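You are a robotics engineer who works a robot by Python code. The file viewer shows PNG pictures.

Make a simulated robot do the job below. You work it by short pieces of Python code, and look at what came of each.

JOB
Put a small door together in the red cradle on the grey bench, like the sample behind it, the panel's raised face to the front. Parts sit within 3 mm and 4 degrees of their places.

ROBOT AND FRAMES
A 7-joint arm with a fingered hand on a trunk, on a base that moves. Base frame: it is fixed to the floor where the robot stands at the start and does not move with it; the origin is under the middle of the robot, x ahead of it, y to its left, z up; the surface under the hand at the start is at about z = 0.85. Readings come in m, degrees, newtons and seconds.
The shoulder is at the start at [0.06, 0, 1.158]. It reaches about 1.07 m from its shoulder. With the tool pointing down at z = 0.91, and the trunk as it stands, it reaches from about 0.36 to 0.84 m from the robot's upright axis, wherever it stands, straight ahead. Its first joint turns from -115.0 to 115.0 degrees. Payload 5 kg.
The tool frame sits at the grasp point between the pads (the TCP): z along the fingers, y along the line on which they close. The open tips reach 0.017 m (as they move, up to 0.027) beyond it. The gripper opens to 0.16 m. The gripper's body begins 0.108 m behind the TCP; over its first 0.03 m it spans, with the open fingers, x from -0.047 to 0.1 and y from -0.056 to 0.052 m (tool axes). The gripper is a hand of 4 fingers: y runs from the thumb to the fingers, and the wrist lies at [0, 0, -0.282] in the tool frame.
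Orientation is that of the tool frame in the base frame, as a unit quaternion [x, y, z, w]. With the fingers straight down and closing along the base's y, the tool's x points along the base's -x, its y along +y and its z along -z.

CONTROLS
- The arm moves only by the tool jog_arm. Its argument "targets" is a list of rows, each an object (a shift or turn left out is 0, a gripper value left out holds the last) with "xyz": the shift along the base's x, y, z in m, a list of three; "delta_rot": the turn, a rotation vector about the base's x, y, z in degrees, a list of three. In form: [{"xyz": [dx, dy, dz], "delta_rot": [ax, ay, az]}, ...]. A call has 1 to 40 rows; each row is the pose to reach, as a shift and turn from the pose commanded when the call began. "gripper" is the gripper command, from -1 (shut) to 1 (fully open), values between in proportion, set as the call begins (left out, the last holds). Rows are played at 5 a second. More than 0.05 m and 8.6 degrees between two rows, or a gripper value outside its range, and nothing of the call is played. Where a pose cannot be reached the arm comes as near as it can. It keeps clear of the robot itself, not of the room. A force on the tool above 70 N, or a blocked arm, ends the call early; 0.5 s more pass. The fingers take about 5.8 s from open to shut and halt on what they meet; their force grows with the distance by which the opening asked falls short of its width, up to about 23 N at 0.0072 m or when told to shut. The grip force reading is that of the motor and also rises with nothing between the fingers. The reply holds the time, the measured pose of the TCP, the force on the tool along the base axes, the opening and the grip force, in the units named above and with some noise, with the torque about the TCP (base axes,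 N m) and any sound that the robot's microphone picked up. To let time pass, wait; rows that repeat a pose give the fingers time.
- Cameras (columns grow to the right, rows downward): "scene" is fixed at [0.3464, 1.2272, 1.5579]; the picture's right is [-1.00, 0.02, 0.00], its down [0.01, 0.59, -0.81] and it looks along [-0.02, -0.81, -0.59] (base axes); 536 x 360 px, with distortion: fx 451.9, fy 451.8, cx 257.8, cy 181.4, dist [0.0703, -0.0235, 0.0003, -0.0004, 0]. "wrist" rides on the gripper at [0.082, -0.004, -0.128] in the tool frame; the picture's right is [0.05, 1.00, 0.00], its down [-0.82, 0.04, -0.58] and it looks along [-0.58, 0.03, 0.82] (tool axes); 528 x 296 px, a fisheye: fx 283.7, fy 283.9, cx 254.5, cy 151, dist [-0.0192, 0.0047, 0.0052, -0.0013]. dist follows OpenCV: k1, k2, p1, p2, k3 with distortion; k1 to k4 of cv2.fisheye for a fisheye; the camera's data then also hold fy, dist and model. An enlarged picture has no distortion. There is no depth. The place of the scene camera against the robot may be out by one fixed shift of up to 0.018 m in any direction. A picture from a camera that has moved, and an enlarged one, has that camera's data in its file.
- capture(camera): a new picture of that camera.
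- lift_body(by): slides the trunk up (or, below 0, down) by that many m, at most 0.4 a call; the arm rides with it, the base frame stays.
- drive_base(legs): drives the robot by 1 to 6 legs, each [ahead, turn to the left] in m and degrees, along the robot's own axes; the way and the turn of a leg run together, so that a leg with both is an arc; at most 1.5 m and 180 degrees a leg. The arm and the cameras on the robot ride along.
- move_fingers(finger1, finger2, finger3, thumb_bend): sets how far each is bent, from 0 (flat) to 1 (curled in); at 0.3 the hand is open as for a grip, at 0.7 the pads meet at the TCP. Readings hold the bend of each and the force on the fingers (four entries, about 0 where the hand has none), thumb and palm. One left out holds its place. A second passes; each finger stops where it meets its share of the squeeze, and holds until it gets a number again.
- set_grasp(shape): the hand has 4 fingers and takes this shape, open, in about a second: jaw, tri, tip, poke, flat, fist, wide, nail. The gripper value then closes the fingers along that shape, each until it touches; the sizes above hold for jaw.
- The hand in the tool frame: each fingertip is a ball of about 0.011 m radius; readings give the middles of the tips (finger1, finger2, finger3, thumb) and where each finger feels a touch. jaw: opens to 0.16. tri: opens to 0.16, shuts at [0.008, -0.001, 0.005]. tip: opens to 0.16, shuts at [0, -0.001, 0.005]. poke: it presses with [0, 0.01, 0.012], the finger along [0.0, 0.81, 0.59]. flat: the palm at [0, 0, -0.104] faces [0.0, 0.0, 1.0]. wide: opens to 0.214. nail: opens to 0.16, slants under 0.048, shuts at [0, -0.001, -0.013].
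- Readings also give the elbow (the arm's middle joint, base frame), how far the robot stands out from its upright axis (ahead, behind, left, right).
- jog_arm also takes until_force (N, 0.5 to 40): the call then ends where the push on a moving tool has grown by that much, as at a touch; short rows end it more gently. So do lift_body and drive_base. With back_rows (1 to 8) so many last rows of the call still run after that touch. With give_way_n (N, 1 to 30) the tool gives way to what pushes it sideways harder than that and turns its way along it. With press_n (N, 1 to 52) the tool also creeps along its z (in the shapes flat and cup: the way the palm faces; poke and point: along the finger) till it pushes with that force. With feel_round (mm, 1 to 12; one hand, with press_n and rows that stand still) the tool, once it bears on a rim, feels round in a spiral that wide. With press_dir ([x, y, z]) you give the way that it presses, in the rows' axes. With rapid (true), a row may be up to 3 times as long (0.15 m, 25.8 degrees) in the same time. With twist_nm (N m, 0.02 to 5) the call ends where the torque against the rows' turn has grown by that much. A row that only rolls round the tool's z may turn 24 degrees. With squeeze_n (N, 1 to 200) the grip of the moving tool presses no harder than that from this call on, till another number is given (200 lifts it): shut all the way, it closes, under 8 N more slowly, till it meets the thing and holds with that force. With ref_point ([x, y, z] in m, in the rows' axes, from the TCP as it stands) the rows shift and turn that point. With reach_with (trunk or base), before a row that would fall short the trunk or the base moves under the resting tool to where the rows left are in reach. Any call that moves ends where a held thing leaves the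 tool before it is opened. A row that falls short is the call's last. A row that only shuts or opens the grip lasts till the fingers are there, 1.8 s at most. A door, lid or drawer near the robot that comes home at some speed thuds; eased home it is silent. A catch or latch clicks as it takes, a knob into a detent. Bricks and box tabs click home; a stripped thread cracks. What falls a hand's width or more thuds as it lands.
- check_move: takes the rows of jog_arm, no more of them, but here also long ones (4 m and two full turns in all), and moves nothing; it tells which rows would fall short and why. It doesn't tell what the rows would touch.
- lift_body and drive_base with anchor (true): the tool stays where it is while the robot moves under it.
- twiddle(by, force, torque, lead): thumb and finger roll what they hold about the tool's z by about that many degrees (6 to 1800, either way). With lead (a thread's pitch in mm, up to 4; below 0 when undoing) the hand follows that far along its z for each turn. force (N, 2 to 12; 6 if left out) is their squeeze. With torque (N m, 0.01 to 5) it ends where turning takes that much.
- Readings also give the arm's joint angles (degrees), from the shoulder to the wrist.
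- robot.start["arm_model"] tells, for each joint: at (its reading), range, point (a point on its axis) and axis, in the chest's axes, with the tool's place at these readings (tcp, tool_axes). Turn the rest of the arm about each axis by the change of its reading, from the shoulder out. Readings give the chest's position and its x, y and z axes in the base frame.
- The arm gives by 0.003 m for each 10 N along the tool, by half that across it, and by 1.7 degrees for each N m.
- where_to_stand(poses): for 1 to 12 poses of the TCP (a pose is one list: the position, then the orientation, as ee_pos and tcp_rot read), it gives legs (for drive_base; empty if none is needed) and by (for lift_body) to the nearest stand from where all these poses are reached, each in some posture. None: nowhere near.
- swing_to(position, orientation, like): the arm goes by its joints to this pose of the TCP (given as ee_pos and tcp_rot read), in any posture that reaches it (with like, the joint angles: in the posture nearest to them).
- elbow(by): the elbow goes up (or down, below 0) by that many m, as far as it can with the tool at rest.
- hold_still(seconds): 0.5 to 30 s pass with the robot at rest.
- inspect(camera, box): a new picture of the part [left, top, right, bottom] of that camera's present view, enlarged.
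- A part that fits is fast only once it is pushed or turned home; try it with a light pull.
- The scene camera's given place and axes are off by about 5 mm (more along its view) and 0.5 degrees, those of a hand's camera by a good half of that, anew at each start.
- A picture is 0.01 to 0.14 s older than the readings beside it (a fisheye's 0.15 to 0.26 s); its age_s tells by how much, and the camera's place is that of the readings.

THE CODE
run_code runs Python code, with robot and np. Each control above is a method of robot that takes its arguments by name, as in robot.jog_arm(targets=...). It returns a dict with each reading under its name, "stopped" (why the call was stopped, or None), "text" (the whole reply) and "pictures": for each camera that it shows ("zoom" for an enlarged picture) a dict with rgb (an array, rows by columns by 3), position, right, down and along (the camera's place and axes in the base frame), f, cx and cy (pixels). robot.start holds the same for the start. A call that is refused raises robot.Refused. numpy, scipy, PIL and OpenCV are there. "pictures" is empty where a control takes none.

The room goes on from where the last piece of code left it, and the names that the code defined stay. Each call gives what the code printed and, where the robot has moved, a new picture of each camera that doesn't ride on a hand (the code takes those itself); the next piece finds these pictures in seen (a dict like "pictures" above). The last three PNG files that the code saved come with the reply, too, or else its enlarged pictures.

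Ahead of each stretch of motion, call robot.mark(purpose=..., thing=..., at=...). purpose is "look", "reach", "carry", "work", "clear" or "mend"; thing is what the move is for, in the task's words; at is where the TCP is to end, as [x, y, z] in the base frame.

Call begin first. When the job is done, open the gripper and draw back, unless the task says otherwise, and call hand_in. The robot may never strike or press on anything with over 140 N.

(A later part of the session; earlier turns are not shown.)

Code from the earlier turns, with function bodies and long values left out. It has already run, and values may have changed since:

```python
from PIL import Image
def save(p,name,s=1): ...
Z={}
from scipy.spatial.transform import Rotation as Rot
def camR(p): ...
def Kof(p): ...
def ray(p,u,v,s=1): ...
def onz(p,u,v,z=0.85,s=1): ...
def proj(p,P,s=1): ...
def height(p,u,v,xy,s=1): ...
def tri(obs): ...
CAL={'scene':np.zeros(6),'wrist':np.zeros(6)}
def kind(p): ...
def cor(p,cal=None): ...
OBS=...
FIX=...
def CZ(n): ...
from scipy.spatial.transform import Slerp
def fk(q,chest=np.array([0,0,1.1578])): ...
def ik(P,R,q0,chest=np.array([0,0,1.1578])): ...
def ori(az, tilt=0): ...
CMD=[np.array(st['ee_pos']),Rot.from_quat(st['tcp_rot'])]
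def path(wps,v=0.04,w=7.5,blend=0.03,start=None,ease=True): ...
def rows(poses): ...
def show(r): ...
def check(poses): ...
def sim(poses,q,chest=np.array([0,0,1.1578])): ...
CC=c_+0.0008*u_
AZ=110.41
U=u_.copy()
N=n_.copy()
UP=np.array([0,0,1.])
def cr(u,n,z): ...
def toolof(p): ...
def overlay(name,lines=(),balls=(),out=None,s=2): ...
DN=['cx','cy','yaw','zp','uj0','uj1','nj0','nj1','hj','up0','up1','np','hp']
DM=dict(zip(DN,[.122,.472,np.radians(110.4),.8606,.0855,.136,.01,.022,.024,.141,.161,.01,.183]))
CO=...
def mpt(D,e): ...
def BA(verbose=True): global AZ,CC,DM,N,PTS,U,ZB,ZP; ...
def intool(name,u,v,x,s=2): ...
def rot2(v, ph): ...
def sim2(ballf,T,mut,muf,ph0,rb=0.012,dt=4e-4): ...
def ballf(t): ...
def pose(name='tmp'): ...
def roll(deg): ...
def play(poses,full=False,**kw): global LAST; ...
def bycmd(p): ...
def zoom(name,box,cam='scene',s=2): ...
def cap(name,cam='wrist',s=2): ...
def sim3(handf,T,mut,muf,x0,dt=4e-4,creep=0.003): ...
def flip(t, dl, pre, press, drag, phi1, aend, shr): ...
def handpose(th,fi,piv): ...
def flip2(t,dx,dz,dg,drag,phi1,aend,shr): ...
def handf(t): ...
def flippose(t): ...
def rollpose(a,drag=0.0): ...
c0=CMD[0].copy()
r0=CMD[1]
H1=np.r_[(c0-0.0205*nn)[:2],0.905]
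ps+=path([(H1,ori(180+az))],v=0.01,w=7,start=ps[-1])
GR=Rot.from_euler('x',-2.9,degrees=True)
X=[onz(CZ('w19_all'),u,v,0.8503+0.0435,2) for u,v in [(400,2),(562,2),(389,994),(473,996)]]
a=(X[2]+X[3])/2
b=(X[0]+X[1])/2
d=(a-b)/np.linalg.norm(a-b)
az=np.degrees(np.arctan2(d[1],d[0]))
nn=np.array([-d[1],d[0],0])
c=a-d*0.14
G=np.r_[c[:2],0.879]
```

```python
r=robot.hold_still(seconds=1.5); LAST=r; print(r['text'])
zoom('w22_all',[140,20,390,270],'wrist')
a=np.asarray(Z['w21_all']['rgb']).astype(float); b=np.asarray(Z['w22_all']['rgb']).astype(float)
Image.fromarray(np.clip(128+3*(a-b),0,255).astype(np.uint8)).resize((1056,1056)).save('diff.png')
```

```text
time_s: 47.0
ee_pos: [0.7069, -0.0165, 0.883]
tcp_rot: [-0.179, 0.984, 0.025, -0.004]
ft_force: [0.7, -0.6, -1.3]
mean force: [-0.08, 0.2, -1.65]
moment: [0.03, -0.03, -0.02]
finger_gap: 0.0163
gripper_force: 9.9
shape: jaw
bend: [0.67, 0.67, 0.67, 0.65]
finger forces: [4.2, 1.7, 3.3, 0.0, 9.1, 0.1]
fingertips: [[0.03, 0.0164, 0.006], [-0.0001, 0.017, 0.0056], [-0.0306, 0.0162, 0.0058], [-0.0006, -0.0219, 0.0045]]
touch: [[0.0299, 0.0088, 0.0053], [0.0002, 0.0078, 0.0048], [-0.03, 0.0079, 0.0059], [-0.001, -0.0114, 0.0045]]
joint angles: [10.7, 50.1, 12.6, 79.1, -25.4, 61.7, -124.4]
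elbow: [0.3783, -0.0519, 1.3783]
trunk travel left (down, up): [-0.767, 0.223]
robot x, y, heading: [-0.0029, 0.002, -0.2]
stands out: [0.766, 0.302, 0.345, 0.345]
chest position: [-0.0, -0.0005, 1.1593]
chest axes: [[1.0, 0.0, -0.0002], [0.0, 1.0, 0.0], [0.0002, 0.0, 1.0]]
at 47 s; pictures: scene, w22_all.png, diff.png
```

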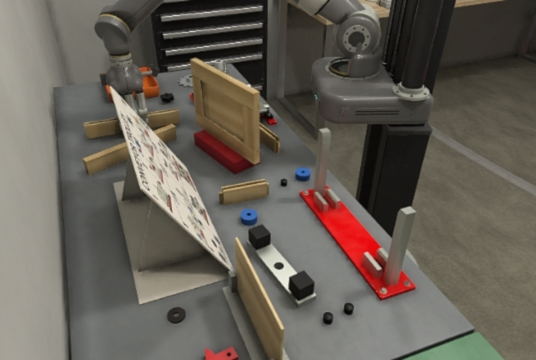

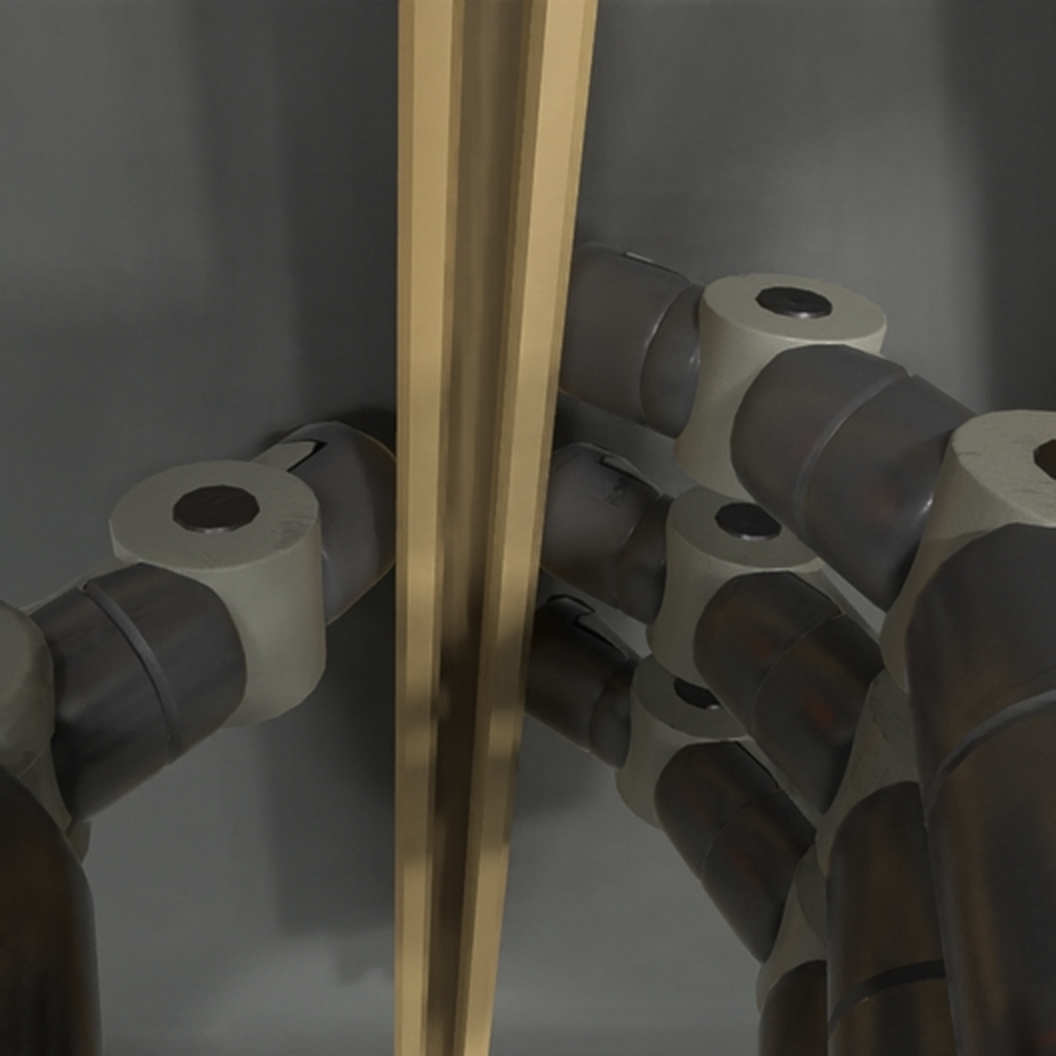

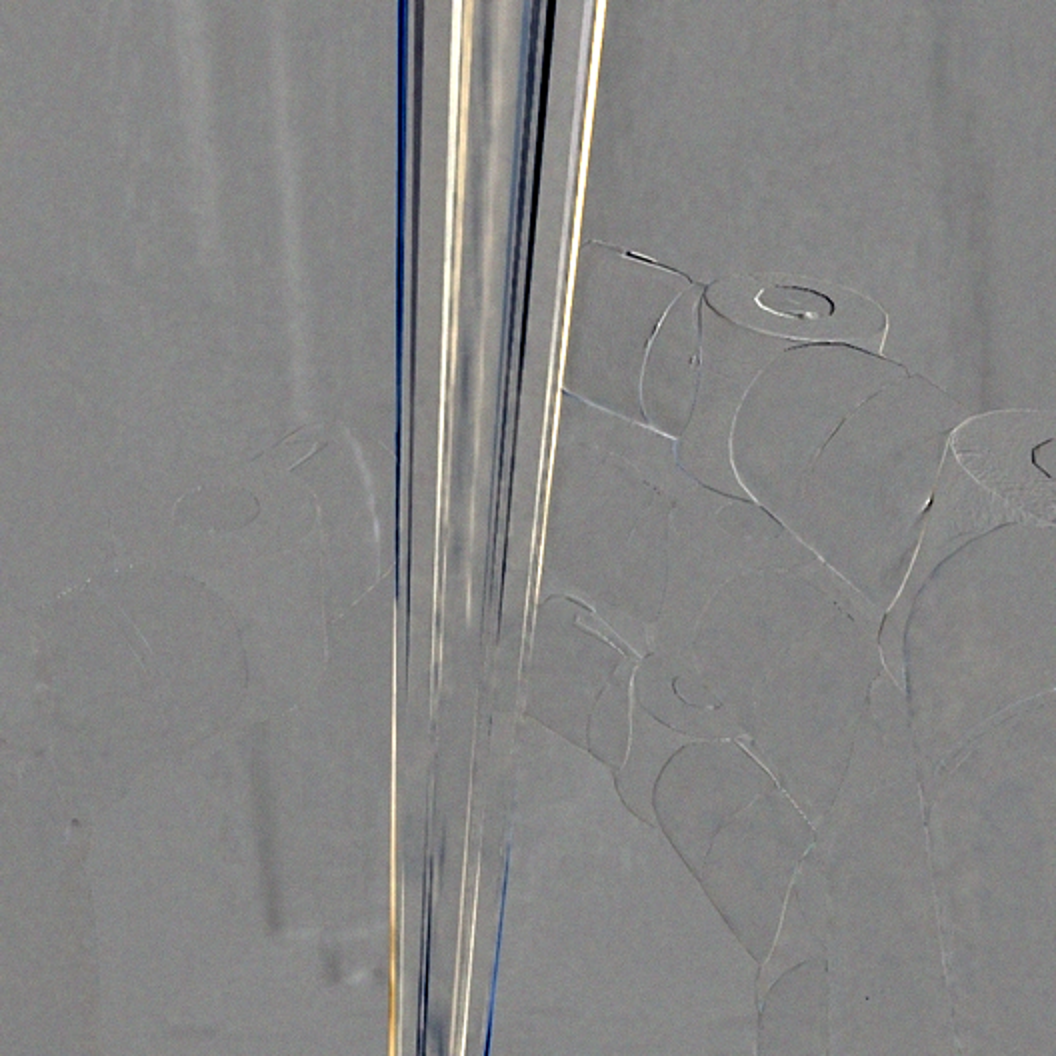

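```python
ps=path([([0.707,-0.0176,1.06],CMD[1]),([0.62,0.06,1.17],ori(190)*GR),([0.30,0.33,1.17],ori(135)*GR),(cr(0,0,1.13),ori(AZ)*GR),(cr(0,0,1.092),ori(AZ)*GR)],v=0.032); print(len(ps))
r=play(ps,full=True)
cap('w23'); zoom('z23',[250,60,460,250]); zoom('w23_end',[190,190,300,296],'wrist');
```

```text
33
time_s: 53.9
ee_pos: [0.1236, 0.4721, 1.0917]
tcp_rot: [0.571, 0.821, 0.022, 0.014]
ft_force: [0.6, 0.2, -2.0]
moment: [-0.04, -0.02, 0.0]
finger_gap: 0.0141
gripper_force: 10.3
shape: jaw
bend: [0.68, 0.67, 0.67, 0.66]
finger forces: [4.0, 1.1, 2.7, 0.1, 7.7, 0.0]
fingertips: [[0.03, 0.0164, 0.006], [-0.0001, 0.017, 0.0056], [-0.0296, 0.0164, 0.0073], [0.0003, -0.0223, 0.003]]
touch: [[0.0295, 0.0068, 0.0062], [0.0004, 0.0079, 0.0066], [-0.0313, 0.008, 0.0067], [0.0003, -0.0105, 0.0053]]
joint angles: [-40.5, 14.7, 49.4, 109.3, -35.6, 71.5, 56.2]
elbow: [0.1377, 0.103, 1.5243]
joints allow a turn about the tool's z of: [120.0, -250.0]
trunk travel left (down, up): [-0.767, 0.223]
robot x, y, heading: [-0.0029, 0.002, -0.2]
stands out: [0.302, 0.302, 0.571, 0.345]
chest position: [-0.0002, -0.0002, 1.1593]
chest axes: [[1.0, 0.0, 0.0], [0.0, 1.0, -0.0003], [0.0, 0.0003, 1.0]]
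cmd [0.124  0.4709 1.092 ] meas-cmd [-0.9   0.32  0.01 -0.04  0.05  0.09]
at 54 s; pictures: scene, w23.png, z23.png, w23_end.png
```

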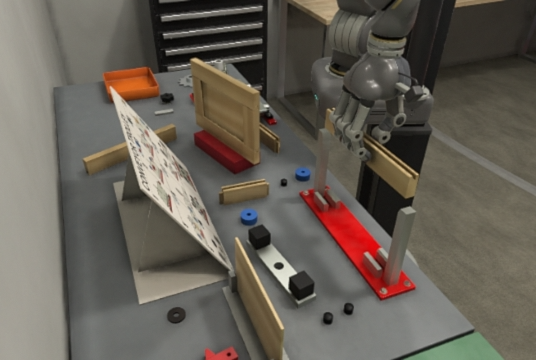

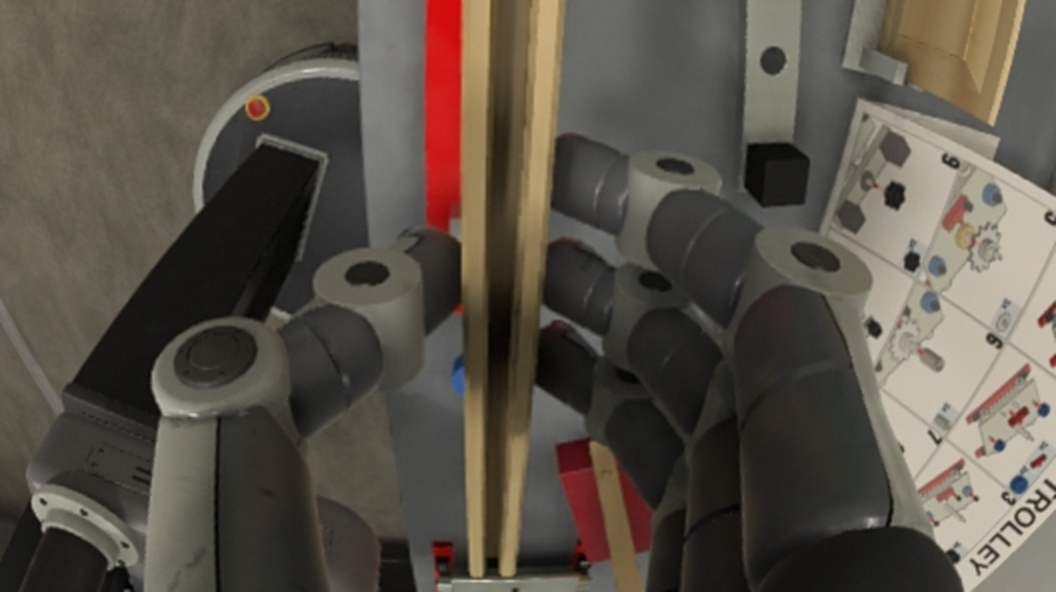

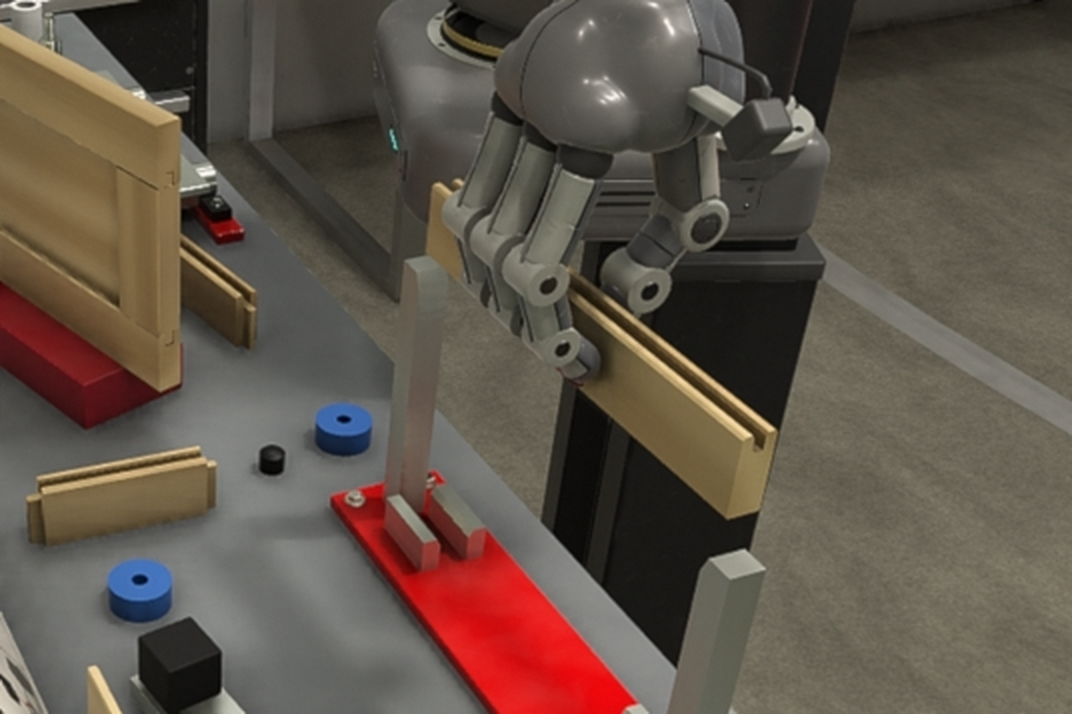

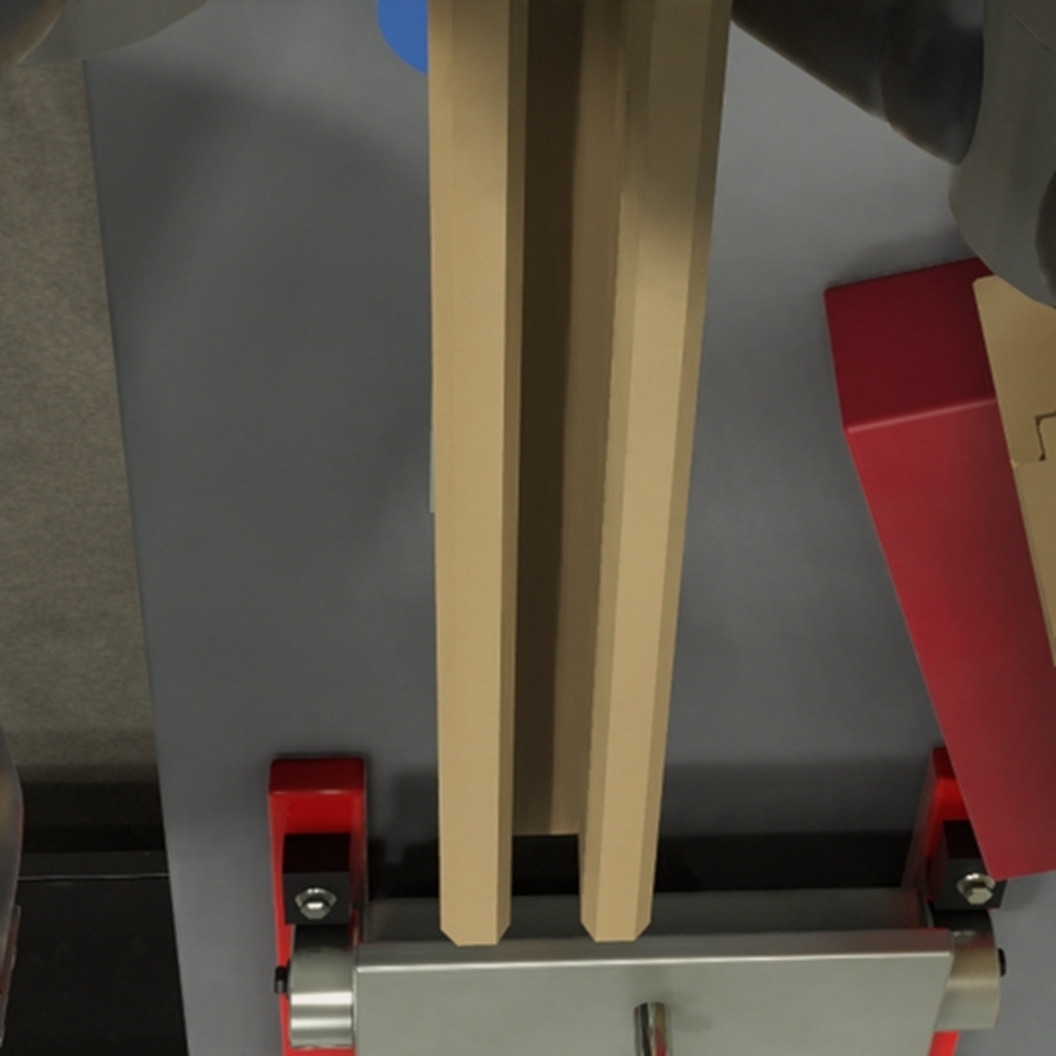

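```python
zoom('z23n',[365,160,455,220]); zoom('z23f',[290,95,380,155]); zoom('w23_r',[360,0,470,110],'wrist');
```

```text
at 54 s; pictures: z23n.png, z23f.png, w23_r.png
```

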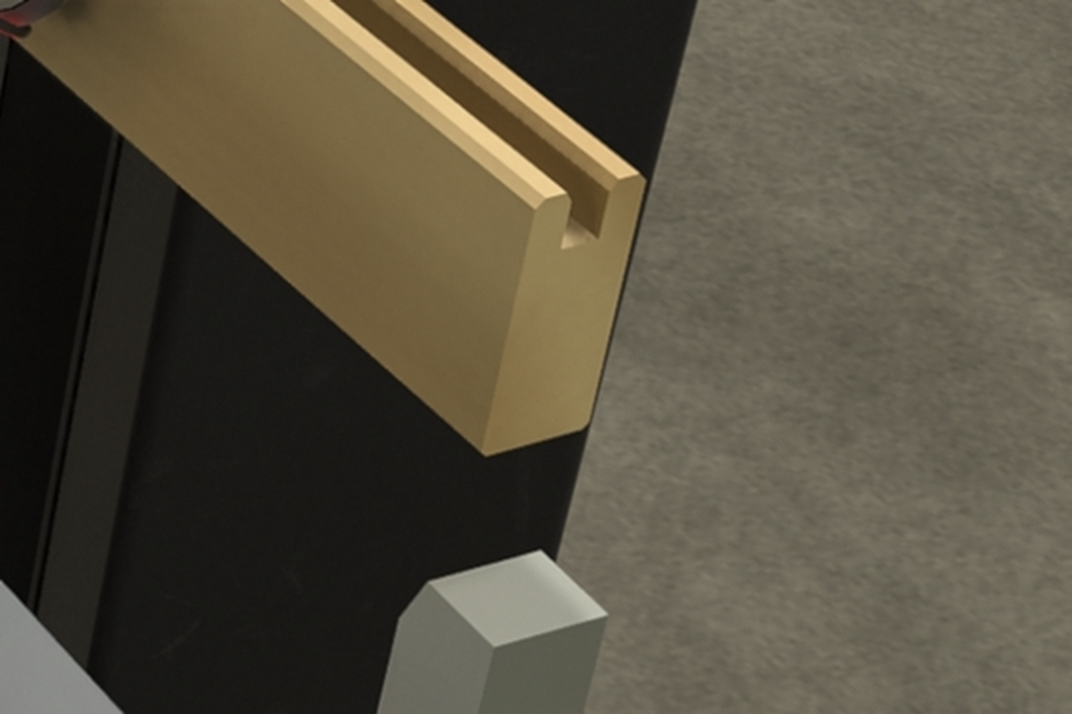

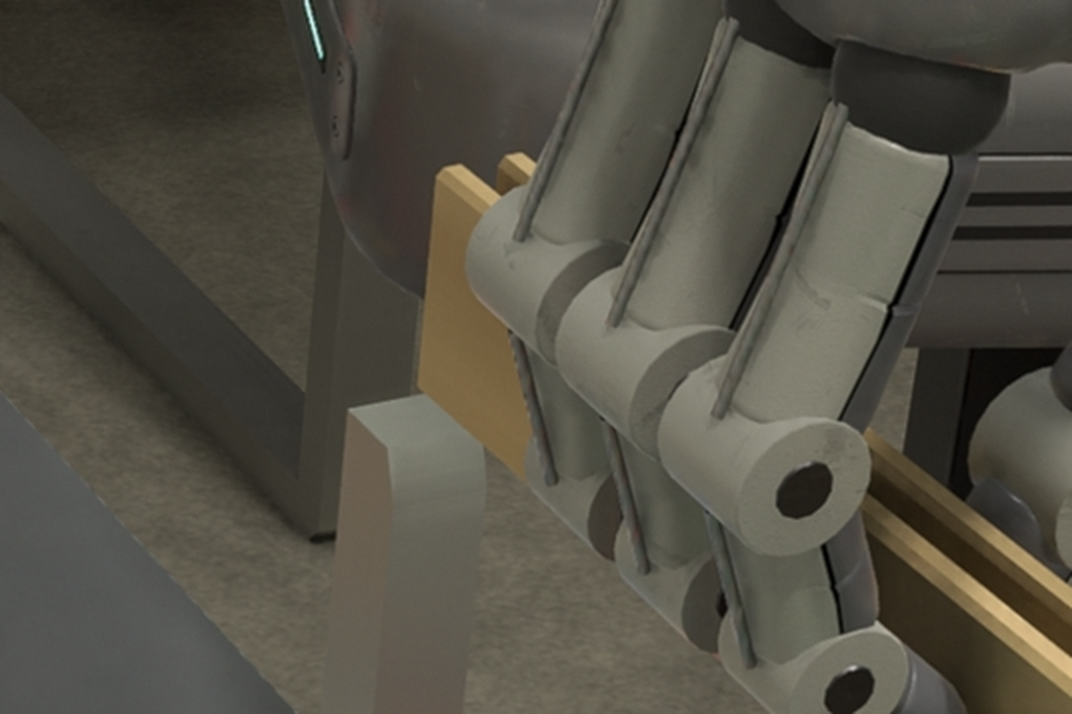

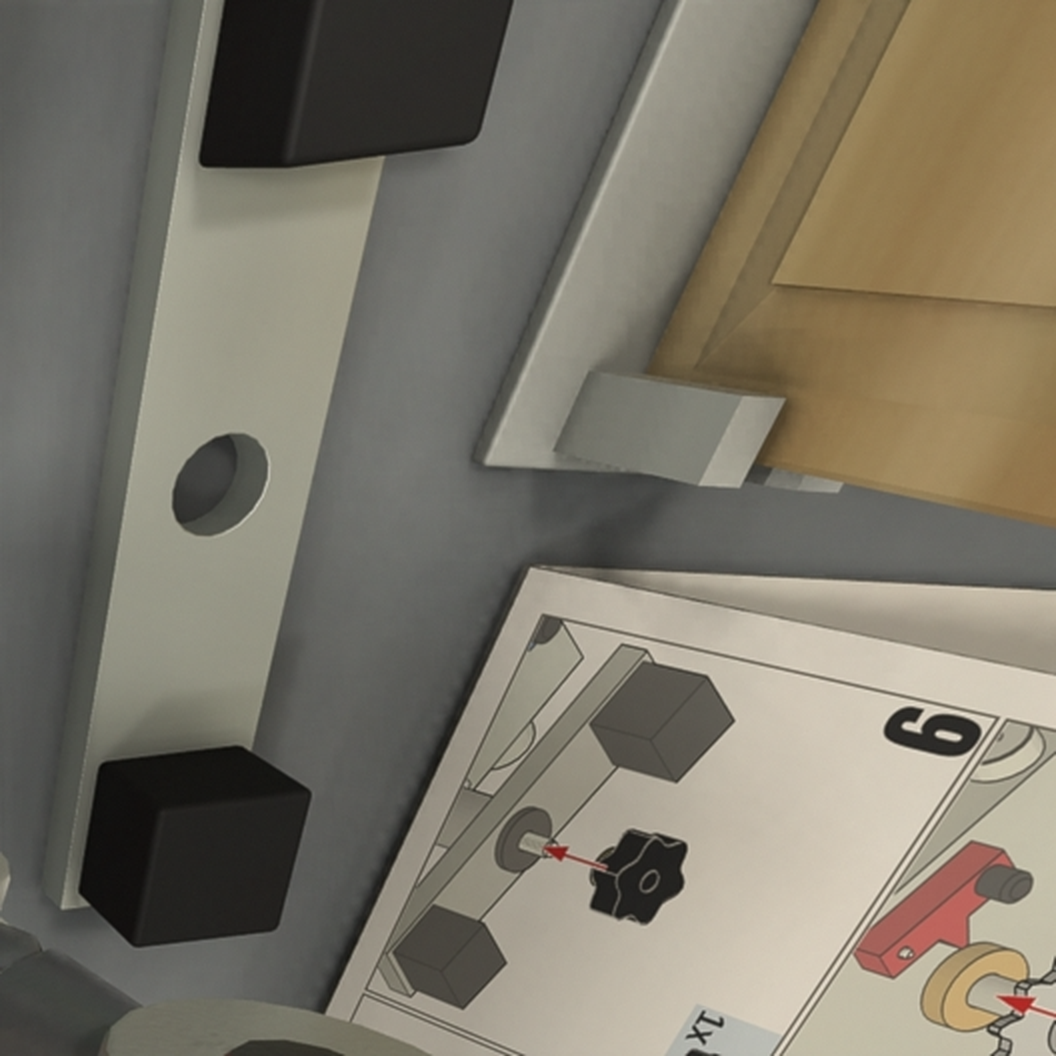

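```python
zoom('w23_c',[170,85,260,175],'wrist'); zoom('w23_n',[200,0,300,100],'wrist'); zoom('w23_p',[420,0,528,90],'wrist');
```

```text
at 54 s; pictures: w23_c.png, w23_n.png, w23_p.png
```

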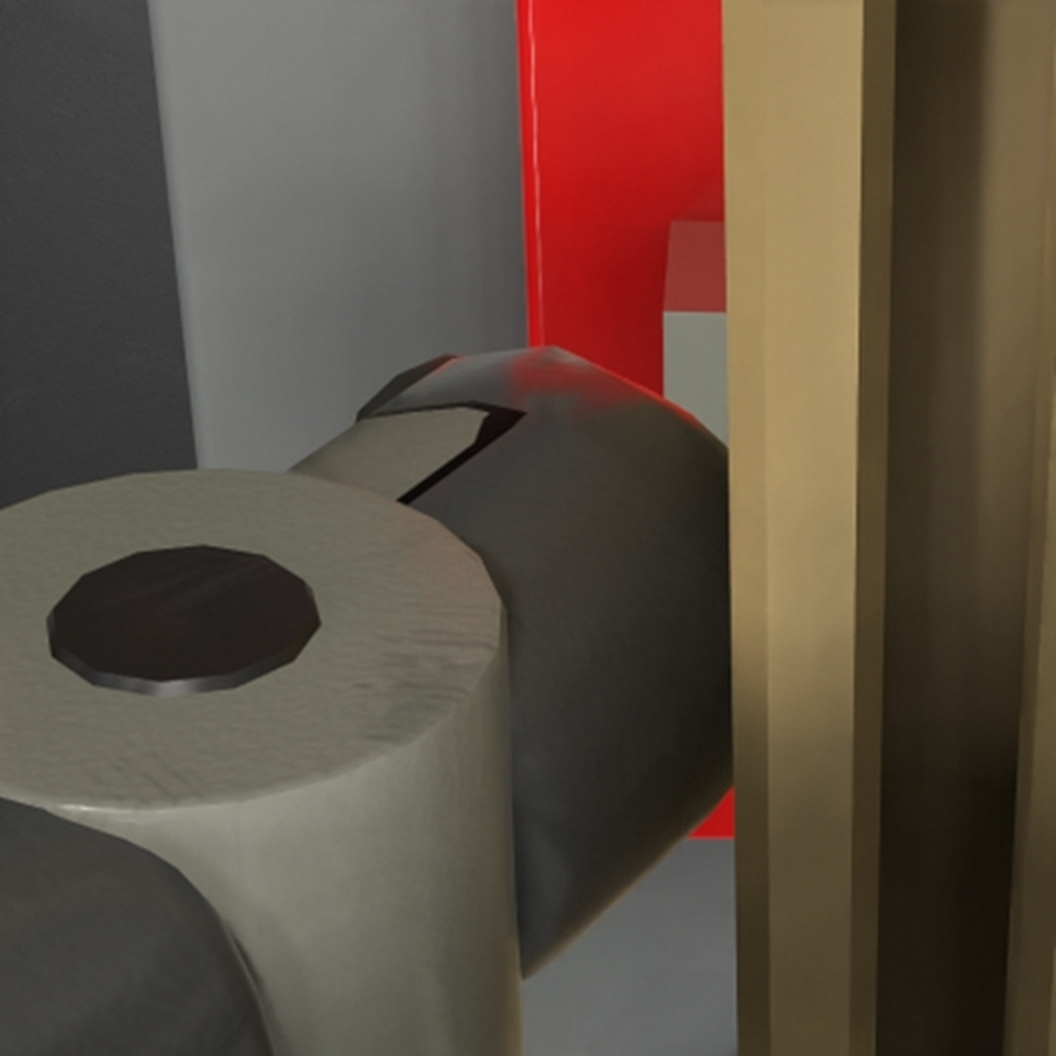

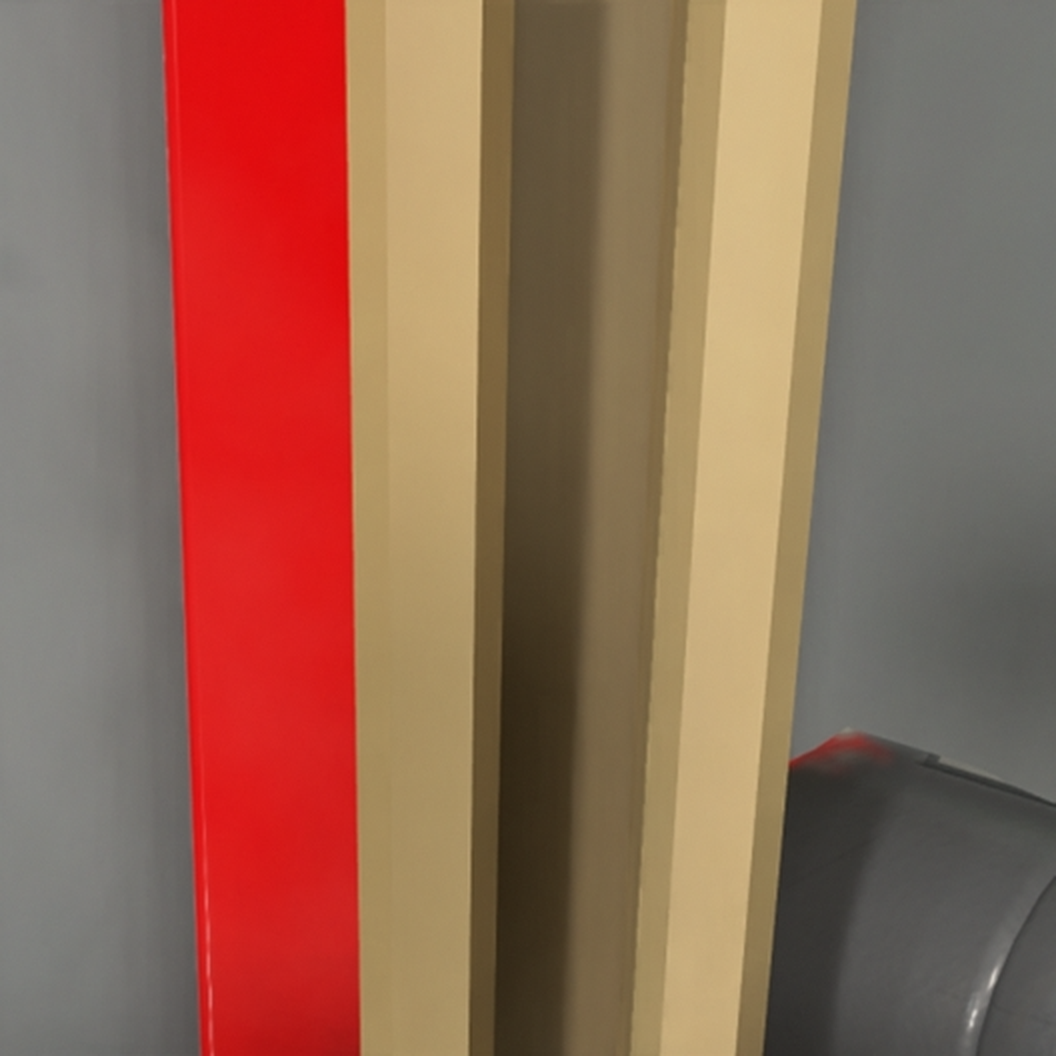

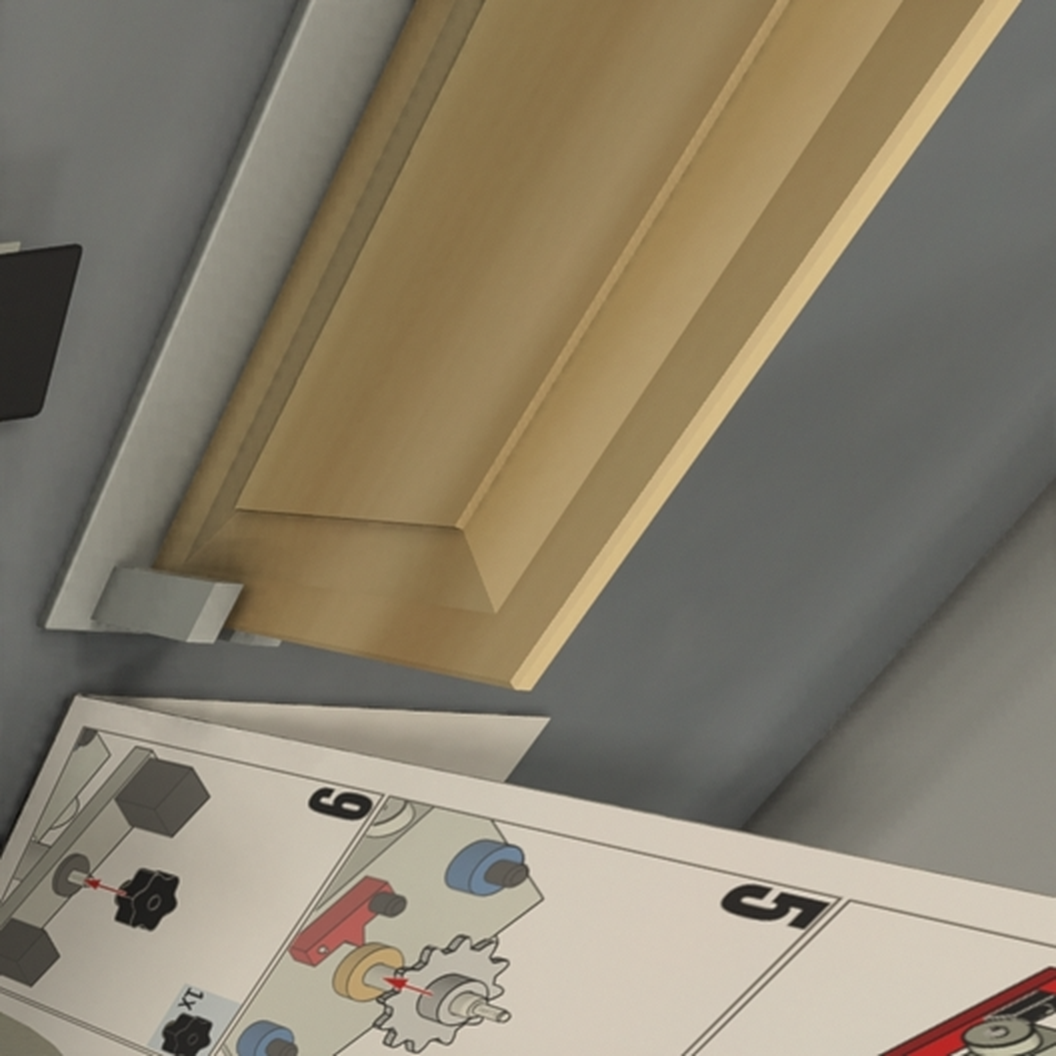

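```python
from scipy.sparse import lil_matrix
OBS['bar'][0].append(('w23_r',221,484)); OBS['pan'][0].append(('w23_p',529,690))
OBS['rk1']=([('w_panel',247,488),('w23_r',694,485)],None); OBS['rk2']=([('w_panel',298,511),('w23_r',785,398)],None)
OBS['sb2']=([('z_sample',646,620),('w23_end',824,290)],None)
CO+=[('w23_c',670,219,'-uj0,-nj1,0'),('w23_c',663,311,'-uj0,-nj1,hj'),('w23_end',430,513,'-up1,-np,hp')]
# part dimensions with priors
PD0=dict(Lh=.14,th=.0095,W=.045,c=.0015,g=.0033,gd=.010)
PD=dict(PD0)
BODY={'s23':dict(p=cr(0,0,1.06),obs=[('z23n',533,211,'Lh,th,W-c'),('z23n',646,181,'Lh,-th,W-c'),('z23n',560,250,'Lh,g,W-gd'),('z23n',599,240,'Lh,-g,W-gd'),('z23n',486,457,'Lh,th-.001,0'),('z23n',582,431,'Lh,-th+.001,0'),
('z23f',436,177,'-Lh,th,W-c'),('z23f',418,385,'-Lh,th,.001'),('z23f',521,152,'-Lh,-th+c,W'),
('w23_end',441,929,'-Lh,-th,W-c'),('w23_end',652,921,'-Lh,th,W-c'),('w23_end',457,946,'-Lh,-th+c,W'),('w23_end',635,940,'-Lh,th-c,W'),('w23_end',579,833,'-Lh,g,W-gd'),
('w23_n',344,2,'.06,-th,W-c',0),('w23_n',856,2,'.06,th,W-c',0),('w23_n',360,1053,'.02,-th,W-c',0),('w23_n',764,1053,'.02,th,W-c',0)])}
B0=np.c_[U,N,UP]
def skey(n): return None if kind(Z[n])=='scene' else tuple(np.round(Z[n]['position'],4))
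PAR={}
def camfor(n,P):
    p=Z[n]; q=cor(p,{'scene':P['scene'],'wrist':P['wrist']}); k=skey(n)
    if k is not None and k in P:
        T,_=toolof(p); dR=Rot.from_rotvec(P[k][3:]).as_matrix(); q['position']=T+P[k][:3]+dR@(q['position']-T); q['right'],q['down'],q['along']=(dR@camR(q)).T
    return q
def resid(cam,u,v,X,m=0.0003,dirv=None):
    sig=max(1.5,m*2*cam['f']/np.linalg.norm(X-cam['position'])); e=proj(cam,X,2)[0]-[u,v]
    if dirv is None: return e/sig
    t=proj(cam,X+dirv*0.002,2)[0]-proj(cam,X,2)[0]; t/=np.linalg.norm(t); return np.array([(e[0]*t[1]-e[1]*t[0])/sig])
def BA():
    global ZB,PTS,DM,CC,AZ,U,N,ZP,PD
    P={'scene':CAL['scene'],'wrist':CAL['wrist'],'zb':np.array([ZB]),'cr':np.array([DM[k] for k in DN]),'pd':np.array([PD.get(k,PD0[k]) for k in PD0])}; F=[]
    def cb(n):
        k=skey(n)
        if k is None: return ['scene']
        if k not in P:
            P[k]=PAR.get(k,np.zeros(6)); sg=np.r_[[0.0006 if Z[n].get('bycmd') else 0.0008]*3,[np.radians(.12)]*3]; F.append(([k],lambda P,k=k,sg=sg:P[k]/sg))
        return ['wrist',k]
    for k,(ob,h) in OBS.items():
        P[k]=tri([ray(cor(Z[n]),u,v,2) for n,u,v in ob])[0]
        for n,u,v in ob: F.append((cb(n)+[k],lambda P,n=n,u=u,v=v,k=k:resid(camfor(n,P),u,v,P[k],.0004)))
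        if h is not None: F.append(([k,'zb'],lambda P,k=k,h=h:(P[k][2]-P['zb']-h-(.0007 if h==0 else 0))/.0007))
    for n,u,v,X,sg in FIX:
        F.append((['scene','wrist'],lambda P,n=n,u=u,v=v,X=X,sg=sg:(proj(cor(Z[n],P),X,2)[0]-[u,v])/sg))
    F.append((['scene','wrist','zb','cr','pd'],lambda P:np.r_[P['scene'][:3]/.012,P['scene'][3:]/np.radians(.5),P['wrist'][:3]/.0025,P['wrist'][3:]/np.radians(.3),(P['zb']-.8503)/.0007,(P['cr'][3]-P['zb']-.01)/.0005,(P['pd']-list(PD0.values()))/.001]))
    for n,u,v,e in CO: F.append((cb(n)+['cr'],lambda P,n=n,u=u,v=v,e=e:resid(camfor(n,P),u,v,mpt(dict(zip(DN,P['cr'])),e),.0002)))
    for k,b in BODY.items():
        P[k]=PAR.get(k,np.r_[b['p'],0,0,0])
        for o in b['obs']:
            def f(P,o=o,k=k):
                M=Rot.from_rotvec(P[k][3:]).as_matrix()@B0; X=P[k][:3]+M@np.array(eval(o[3],{},dict(zip(PD0,P['pd']))))
                return resid(camfor(o[0],P),o[1],o[2],X,.0001,M[:,o[4]] if len(o)>4 else None)
            F.append((cb(o[0])+[k,'pd'],f))
    keys=list(P); off=dict(zip(keys,np.cumsum([0]+[len(P[k]) for k in keys]))); nx=sum(len(P[k]) for k in keys); P={k:np.array(v,float) for k,v in P.items()}
    for it in range(6):
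        H=np.zeros((nx,nx)); g=np.zeros(nx); cost=0; worst=[]; nr=0
        for ks,f in F:
            r0=np.atleast_1d(f(P)); J=[]; idx=[]
            for k in ks:
                for j in range(len(P[k])):
                    P[k][j]+=1e-6; J.append((np.atleast_1d(f(P))-r0)/1e-6); P[k][j]-=1e-6; idx.append(off[k]+j)
            J=np.array(J).T; w=1/np.sqrt(1+(r0/2)**2); H[np.ix_(idx,idx)]+=J.T@(w[:,None]*J); g[idx]+=J.T@(w*r0); cost+=r0@r0; nr+=len(r0); worst.append((round(float(np.abs(r0).max()),1),str(f.__defaults__)[:60]))
        dx=-np.linalg.solve(H+1e-3*np.eye(nx),g)
        for k in keys: P[k]+=dx[off[k]:off[k]+len(P[k])]
        if np.abs(dx).max()<2e-5: break
    PAR.update(P); CAL['scene']=P['scene']; CAL['wrist']=P['wrist']; ZB=P['zb'][0]; DM=dict(zip(DN,map(float,P['cr']))); PD=dict(zip(PD0,map(float,P['pd']))); PTS={k:P[k] for k in OBS}
    CC=np.array([DM['cx'],DM['cy'],DM['zp']]); AZ=np.degrees(DM['yaw']); U=np.array([np.cos(DM['yaw']),np.sin(DM['yaw']),0]); N=np.array([U[1],-U[0],0]); ZP=DM['zp']
    print('chi2',round(cost,1),'n',nr,'par',nx,sorted(worst)[-4:]); print(CAL,ZB); print({k:round(v,4) for k,v in DM.items()},AZ); print({k:round(v,4) for k,v in PD.items()})
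    for k in keys:
        if isinstance(k,tuple): print('station',np.array(k),(P[k][:3]*1000).round(1),np.degrees(P[k][3:]).round(2))
def bodypose(k): return PAR[k][:3],Rot.from_rotvec(PAR[k][3:]).as_matrix()@B0
def rel(p,M):
    Bc=np.c_[U,N,UP]; rv=Rot.from_matrix(M@Bc.T).as_rotvec(degrees=True); return (Bc.T@(p-CC)*1000).round(2),(Bc.T@rv).round(2)
def CZ(n): return camfor(n,PAR)
BA(); print(rel(*bodypose('s23')))
```

```text
chi2 51.6 n 227 par 113 [(1.3, "('z_crR', 541, 382, '-uj1,-nj0,0')"), (1.5, "('z_crR', 529, 371, '-up0,-np,0')"), (1.6, "('z_crL', 627, 480, 'up1,-np,0')"), (2.3, "('z_crR', 403, 415, '-uj1,nj1,0')")]
{'scene': array([ 0.0064,  0.0055,  0.0081,  0.0034, -0.0053, -0.0027]), 'wrist': array([-0.0005, -0.0021,  0.0007, -0.0027, -0.0008, -0.0022])} 0.8505534108610104
{'cx': 0.1238, 'cy': 0.4692, 'yaw': 1.9295, 'zp': 0.8605, 'uj0': 0.0853, 'uj1': 0.1354, 'nj0': 0.01, 'nj1': 0.022, 'hj': 0.024, 'up0': 0.141, 'up1': 0.161, 'np': 0.01, 'hp': 0.1824} 110.55188863471146
{'Lh': 0.1404, 'th': 0.0096, 'W': 0.0452, 'c': 0.0016, 'g': 0.0033, 'gd': 0.01}
station [0.382  0.2827 1.2995] [ 0.1 -0.  -0.3] [-0.06  0.01  0.03]
station [ 0.6239 -0.0346  1.0816] [ 0.  -0.4 -0.2] [-0.01  0.01 -0.02]
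station [0.0866 0.5446 1.2185] [-0.   0.1  0.1] [-0.03 -0.06  0.01]
station [ 0.6542 -0.1118  1.0291] [-0.2  0.1  0. ] [-0.01 -0.    0.03]
(array([  5.11,  -1.12, 202.42]), array([0.16, 1.01, 0.91]))
at 54 s; pictures: none, as the robot has not moved
```

```python
def goal(k,T,R,u=0,n=0,z=0,Bd=None):
    p,M=bodypose(k); dR=Rot.from_matrix((np.c_[U,N,UP] if Bd is None else Bd)@M.T); return CC+u*U+n*N+z*UP+dR.apply(T-p),dR*R
TG,RG=goal('s23',*CMD); print(TG)
ps=[((CMD[0]+TG+UP*.2)/2-UP*.002,Slerp([0,1],Rot.concatenate([CMD[1],RG]))(.5))]+[(TG+UP*h,RG) for h in (.194,.189,.184,.179,.174,.169,.164)]
r=play(ps,until_force=4,full=True)
if not r['stopped']:
    r=play(path([(TG+UP*.032,RG)],v=0.02),full=True)
zoom('z24n',[335,215,425,275]); zoom('z24f',[280,150,370,210]); zoom('w24_end',[190,190,300,296],'wrist');
```

```text
[0.1266 0.4669 0.8896]
time_s: 56.0
ee_pos: [0.1267, 0.4676, 1.0532]
tcp_rot: [0.576, 0.817, 0.018, 0.022]
ft_force: [0.2, -0.1, -1.8]
moment: [-0.03, -0.02, 0.0]
finger_gap: 0.0148
gripper_force: 9.9
shape: jaw
bend: [0.68, 0.67, 0.67, 0.66]
finger forces: [4.3, 1.0, 3.5, 0.0, 8.9, 0.1]
fingertips: [[0.03, 0.0164, 0.006], [-0.0001, 0.017, 0.0056], [-0.0293, 0.0156, 0.006], [0.0003, -0.0223, 0.003]]
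touch: [[0.0301, 0.0066, 0.0056], [-0.0003, 0.0075, 0.0067], [-0.0304, 0.0081, 0.0055], [-0.0001, -0.01, 0.0051]]
joint angles: [-42.5, 17.8, 47.6, 112.1, -37.7, 66.8, 61.7]
elbow: [0.145, 0.1194, 1.5172]
joints allow a turn about the tool's z of: [120.0, -250.0]
trunk travel left (down, up): [-0.767, 0.223]
robot x, y, heading: [-0.0029, 0.002, -0.2]
stands out: [0.302, 0.302, 0.569, 0.345]
chest position: [-0.0001, -0.0001, 1.1593]
chest axes: [[1.0, 0.0, 0.0], [0.0, 1.0, -0.0004], [0.0, 0.0004, 1.0]]
cmd [0.1266 0.4669 1.0536] meas-cmd [-1.02  0.35 -0.3  -0.02  0.07 -0.07]
time_s: 58.2
ee_pos: [0.1255, 0.4673, 0.9211]
tcp_rot: [0.576, 0.817, 0.018, 0.022]
ft_force: [-0.8, 1.3, -2.9]
moment: [0.05, 0.0, 0.0]
finger_gap: 0.0143
gripper_force: 9.9
shape: jaw
bend: [0.68, 0.67, 0.67, 0.66]
finger forces: [4.4, 1.2, 3.0, 0.1, 8.5, 0.0]
fingertips: [[0.0301, 0.0156, 0.0057], [-0.0001, 0.017, 0.0056], [-0.0299, 0.0164, 0.0072], [0.0003, -0.0223, 0.003]]
touch: [[0.0301, 0.007, 0.0046], [-0.0002, 0.0074, 0.0063], [-0.0313, 0.0078, 0.0068], [0.0, -0.0107, 0.0051]]
joint angles: [-51.1, 30.4, 38.7, 117.9, -46.1, 49.0, 79.0]
elbow: [0.1838, 0.1881, 1.4752]
joints allow a turn about the tool's z of: [120.0, -260.0]
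trunk travel left (down, up): [-0.767, 0.223]
robot x, y, heading: [-0.0029, 0.002, -0.2]
stands out: [0.302, 0.302, 0.568, 0.345]
chest position: [-0.0001, -0.0002, 1.1593]
chest axes: [[1.0, 0.0, -0.0001], [0.0, 1.0, -0.0003], [0.0001, 0.0003, 1.0]]
cmd [0.1266 0.4669 0.9216] meas-cmd [-1.73 -0.49 -0.21 -0.02  0.11 -0.05]
at 58 s; pictures: scene, z24n.png, z24f.png, w24_end.png
```

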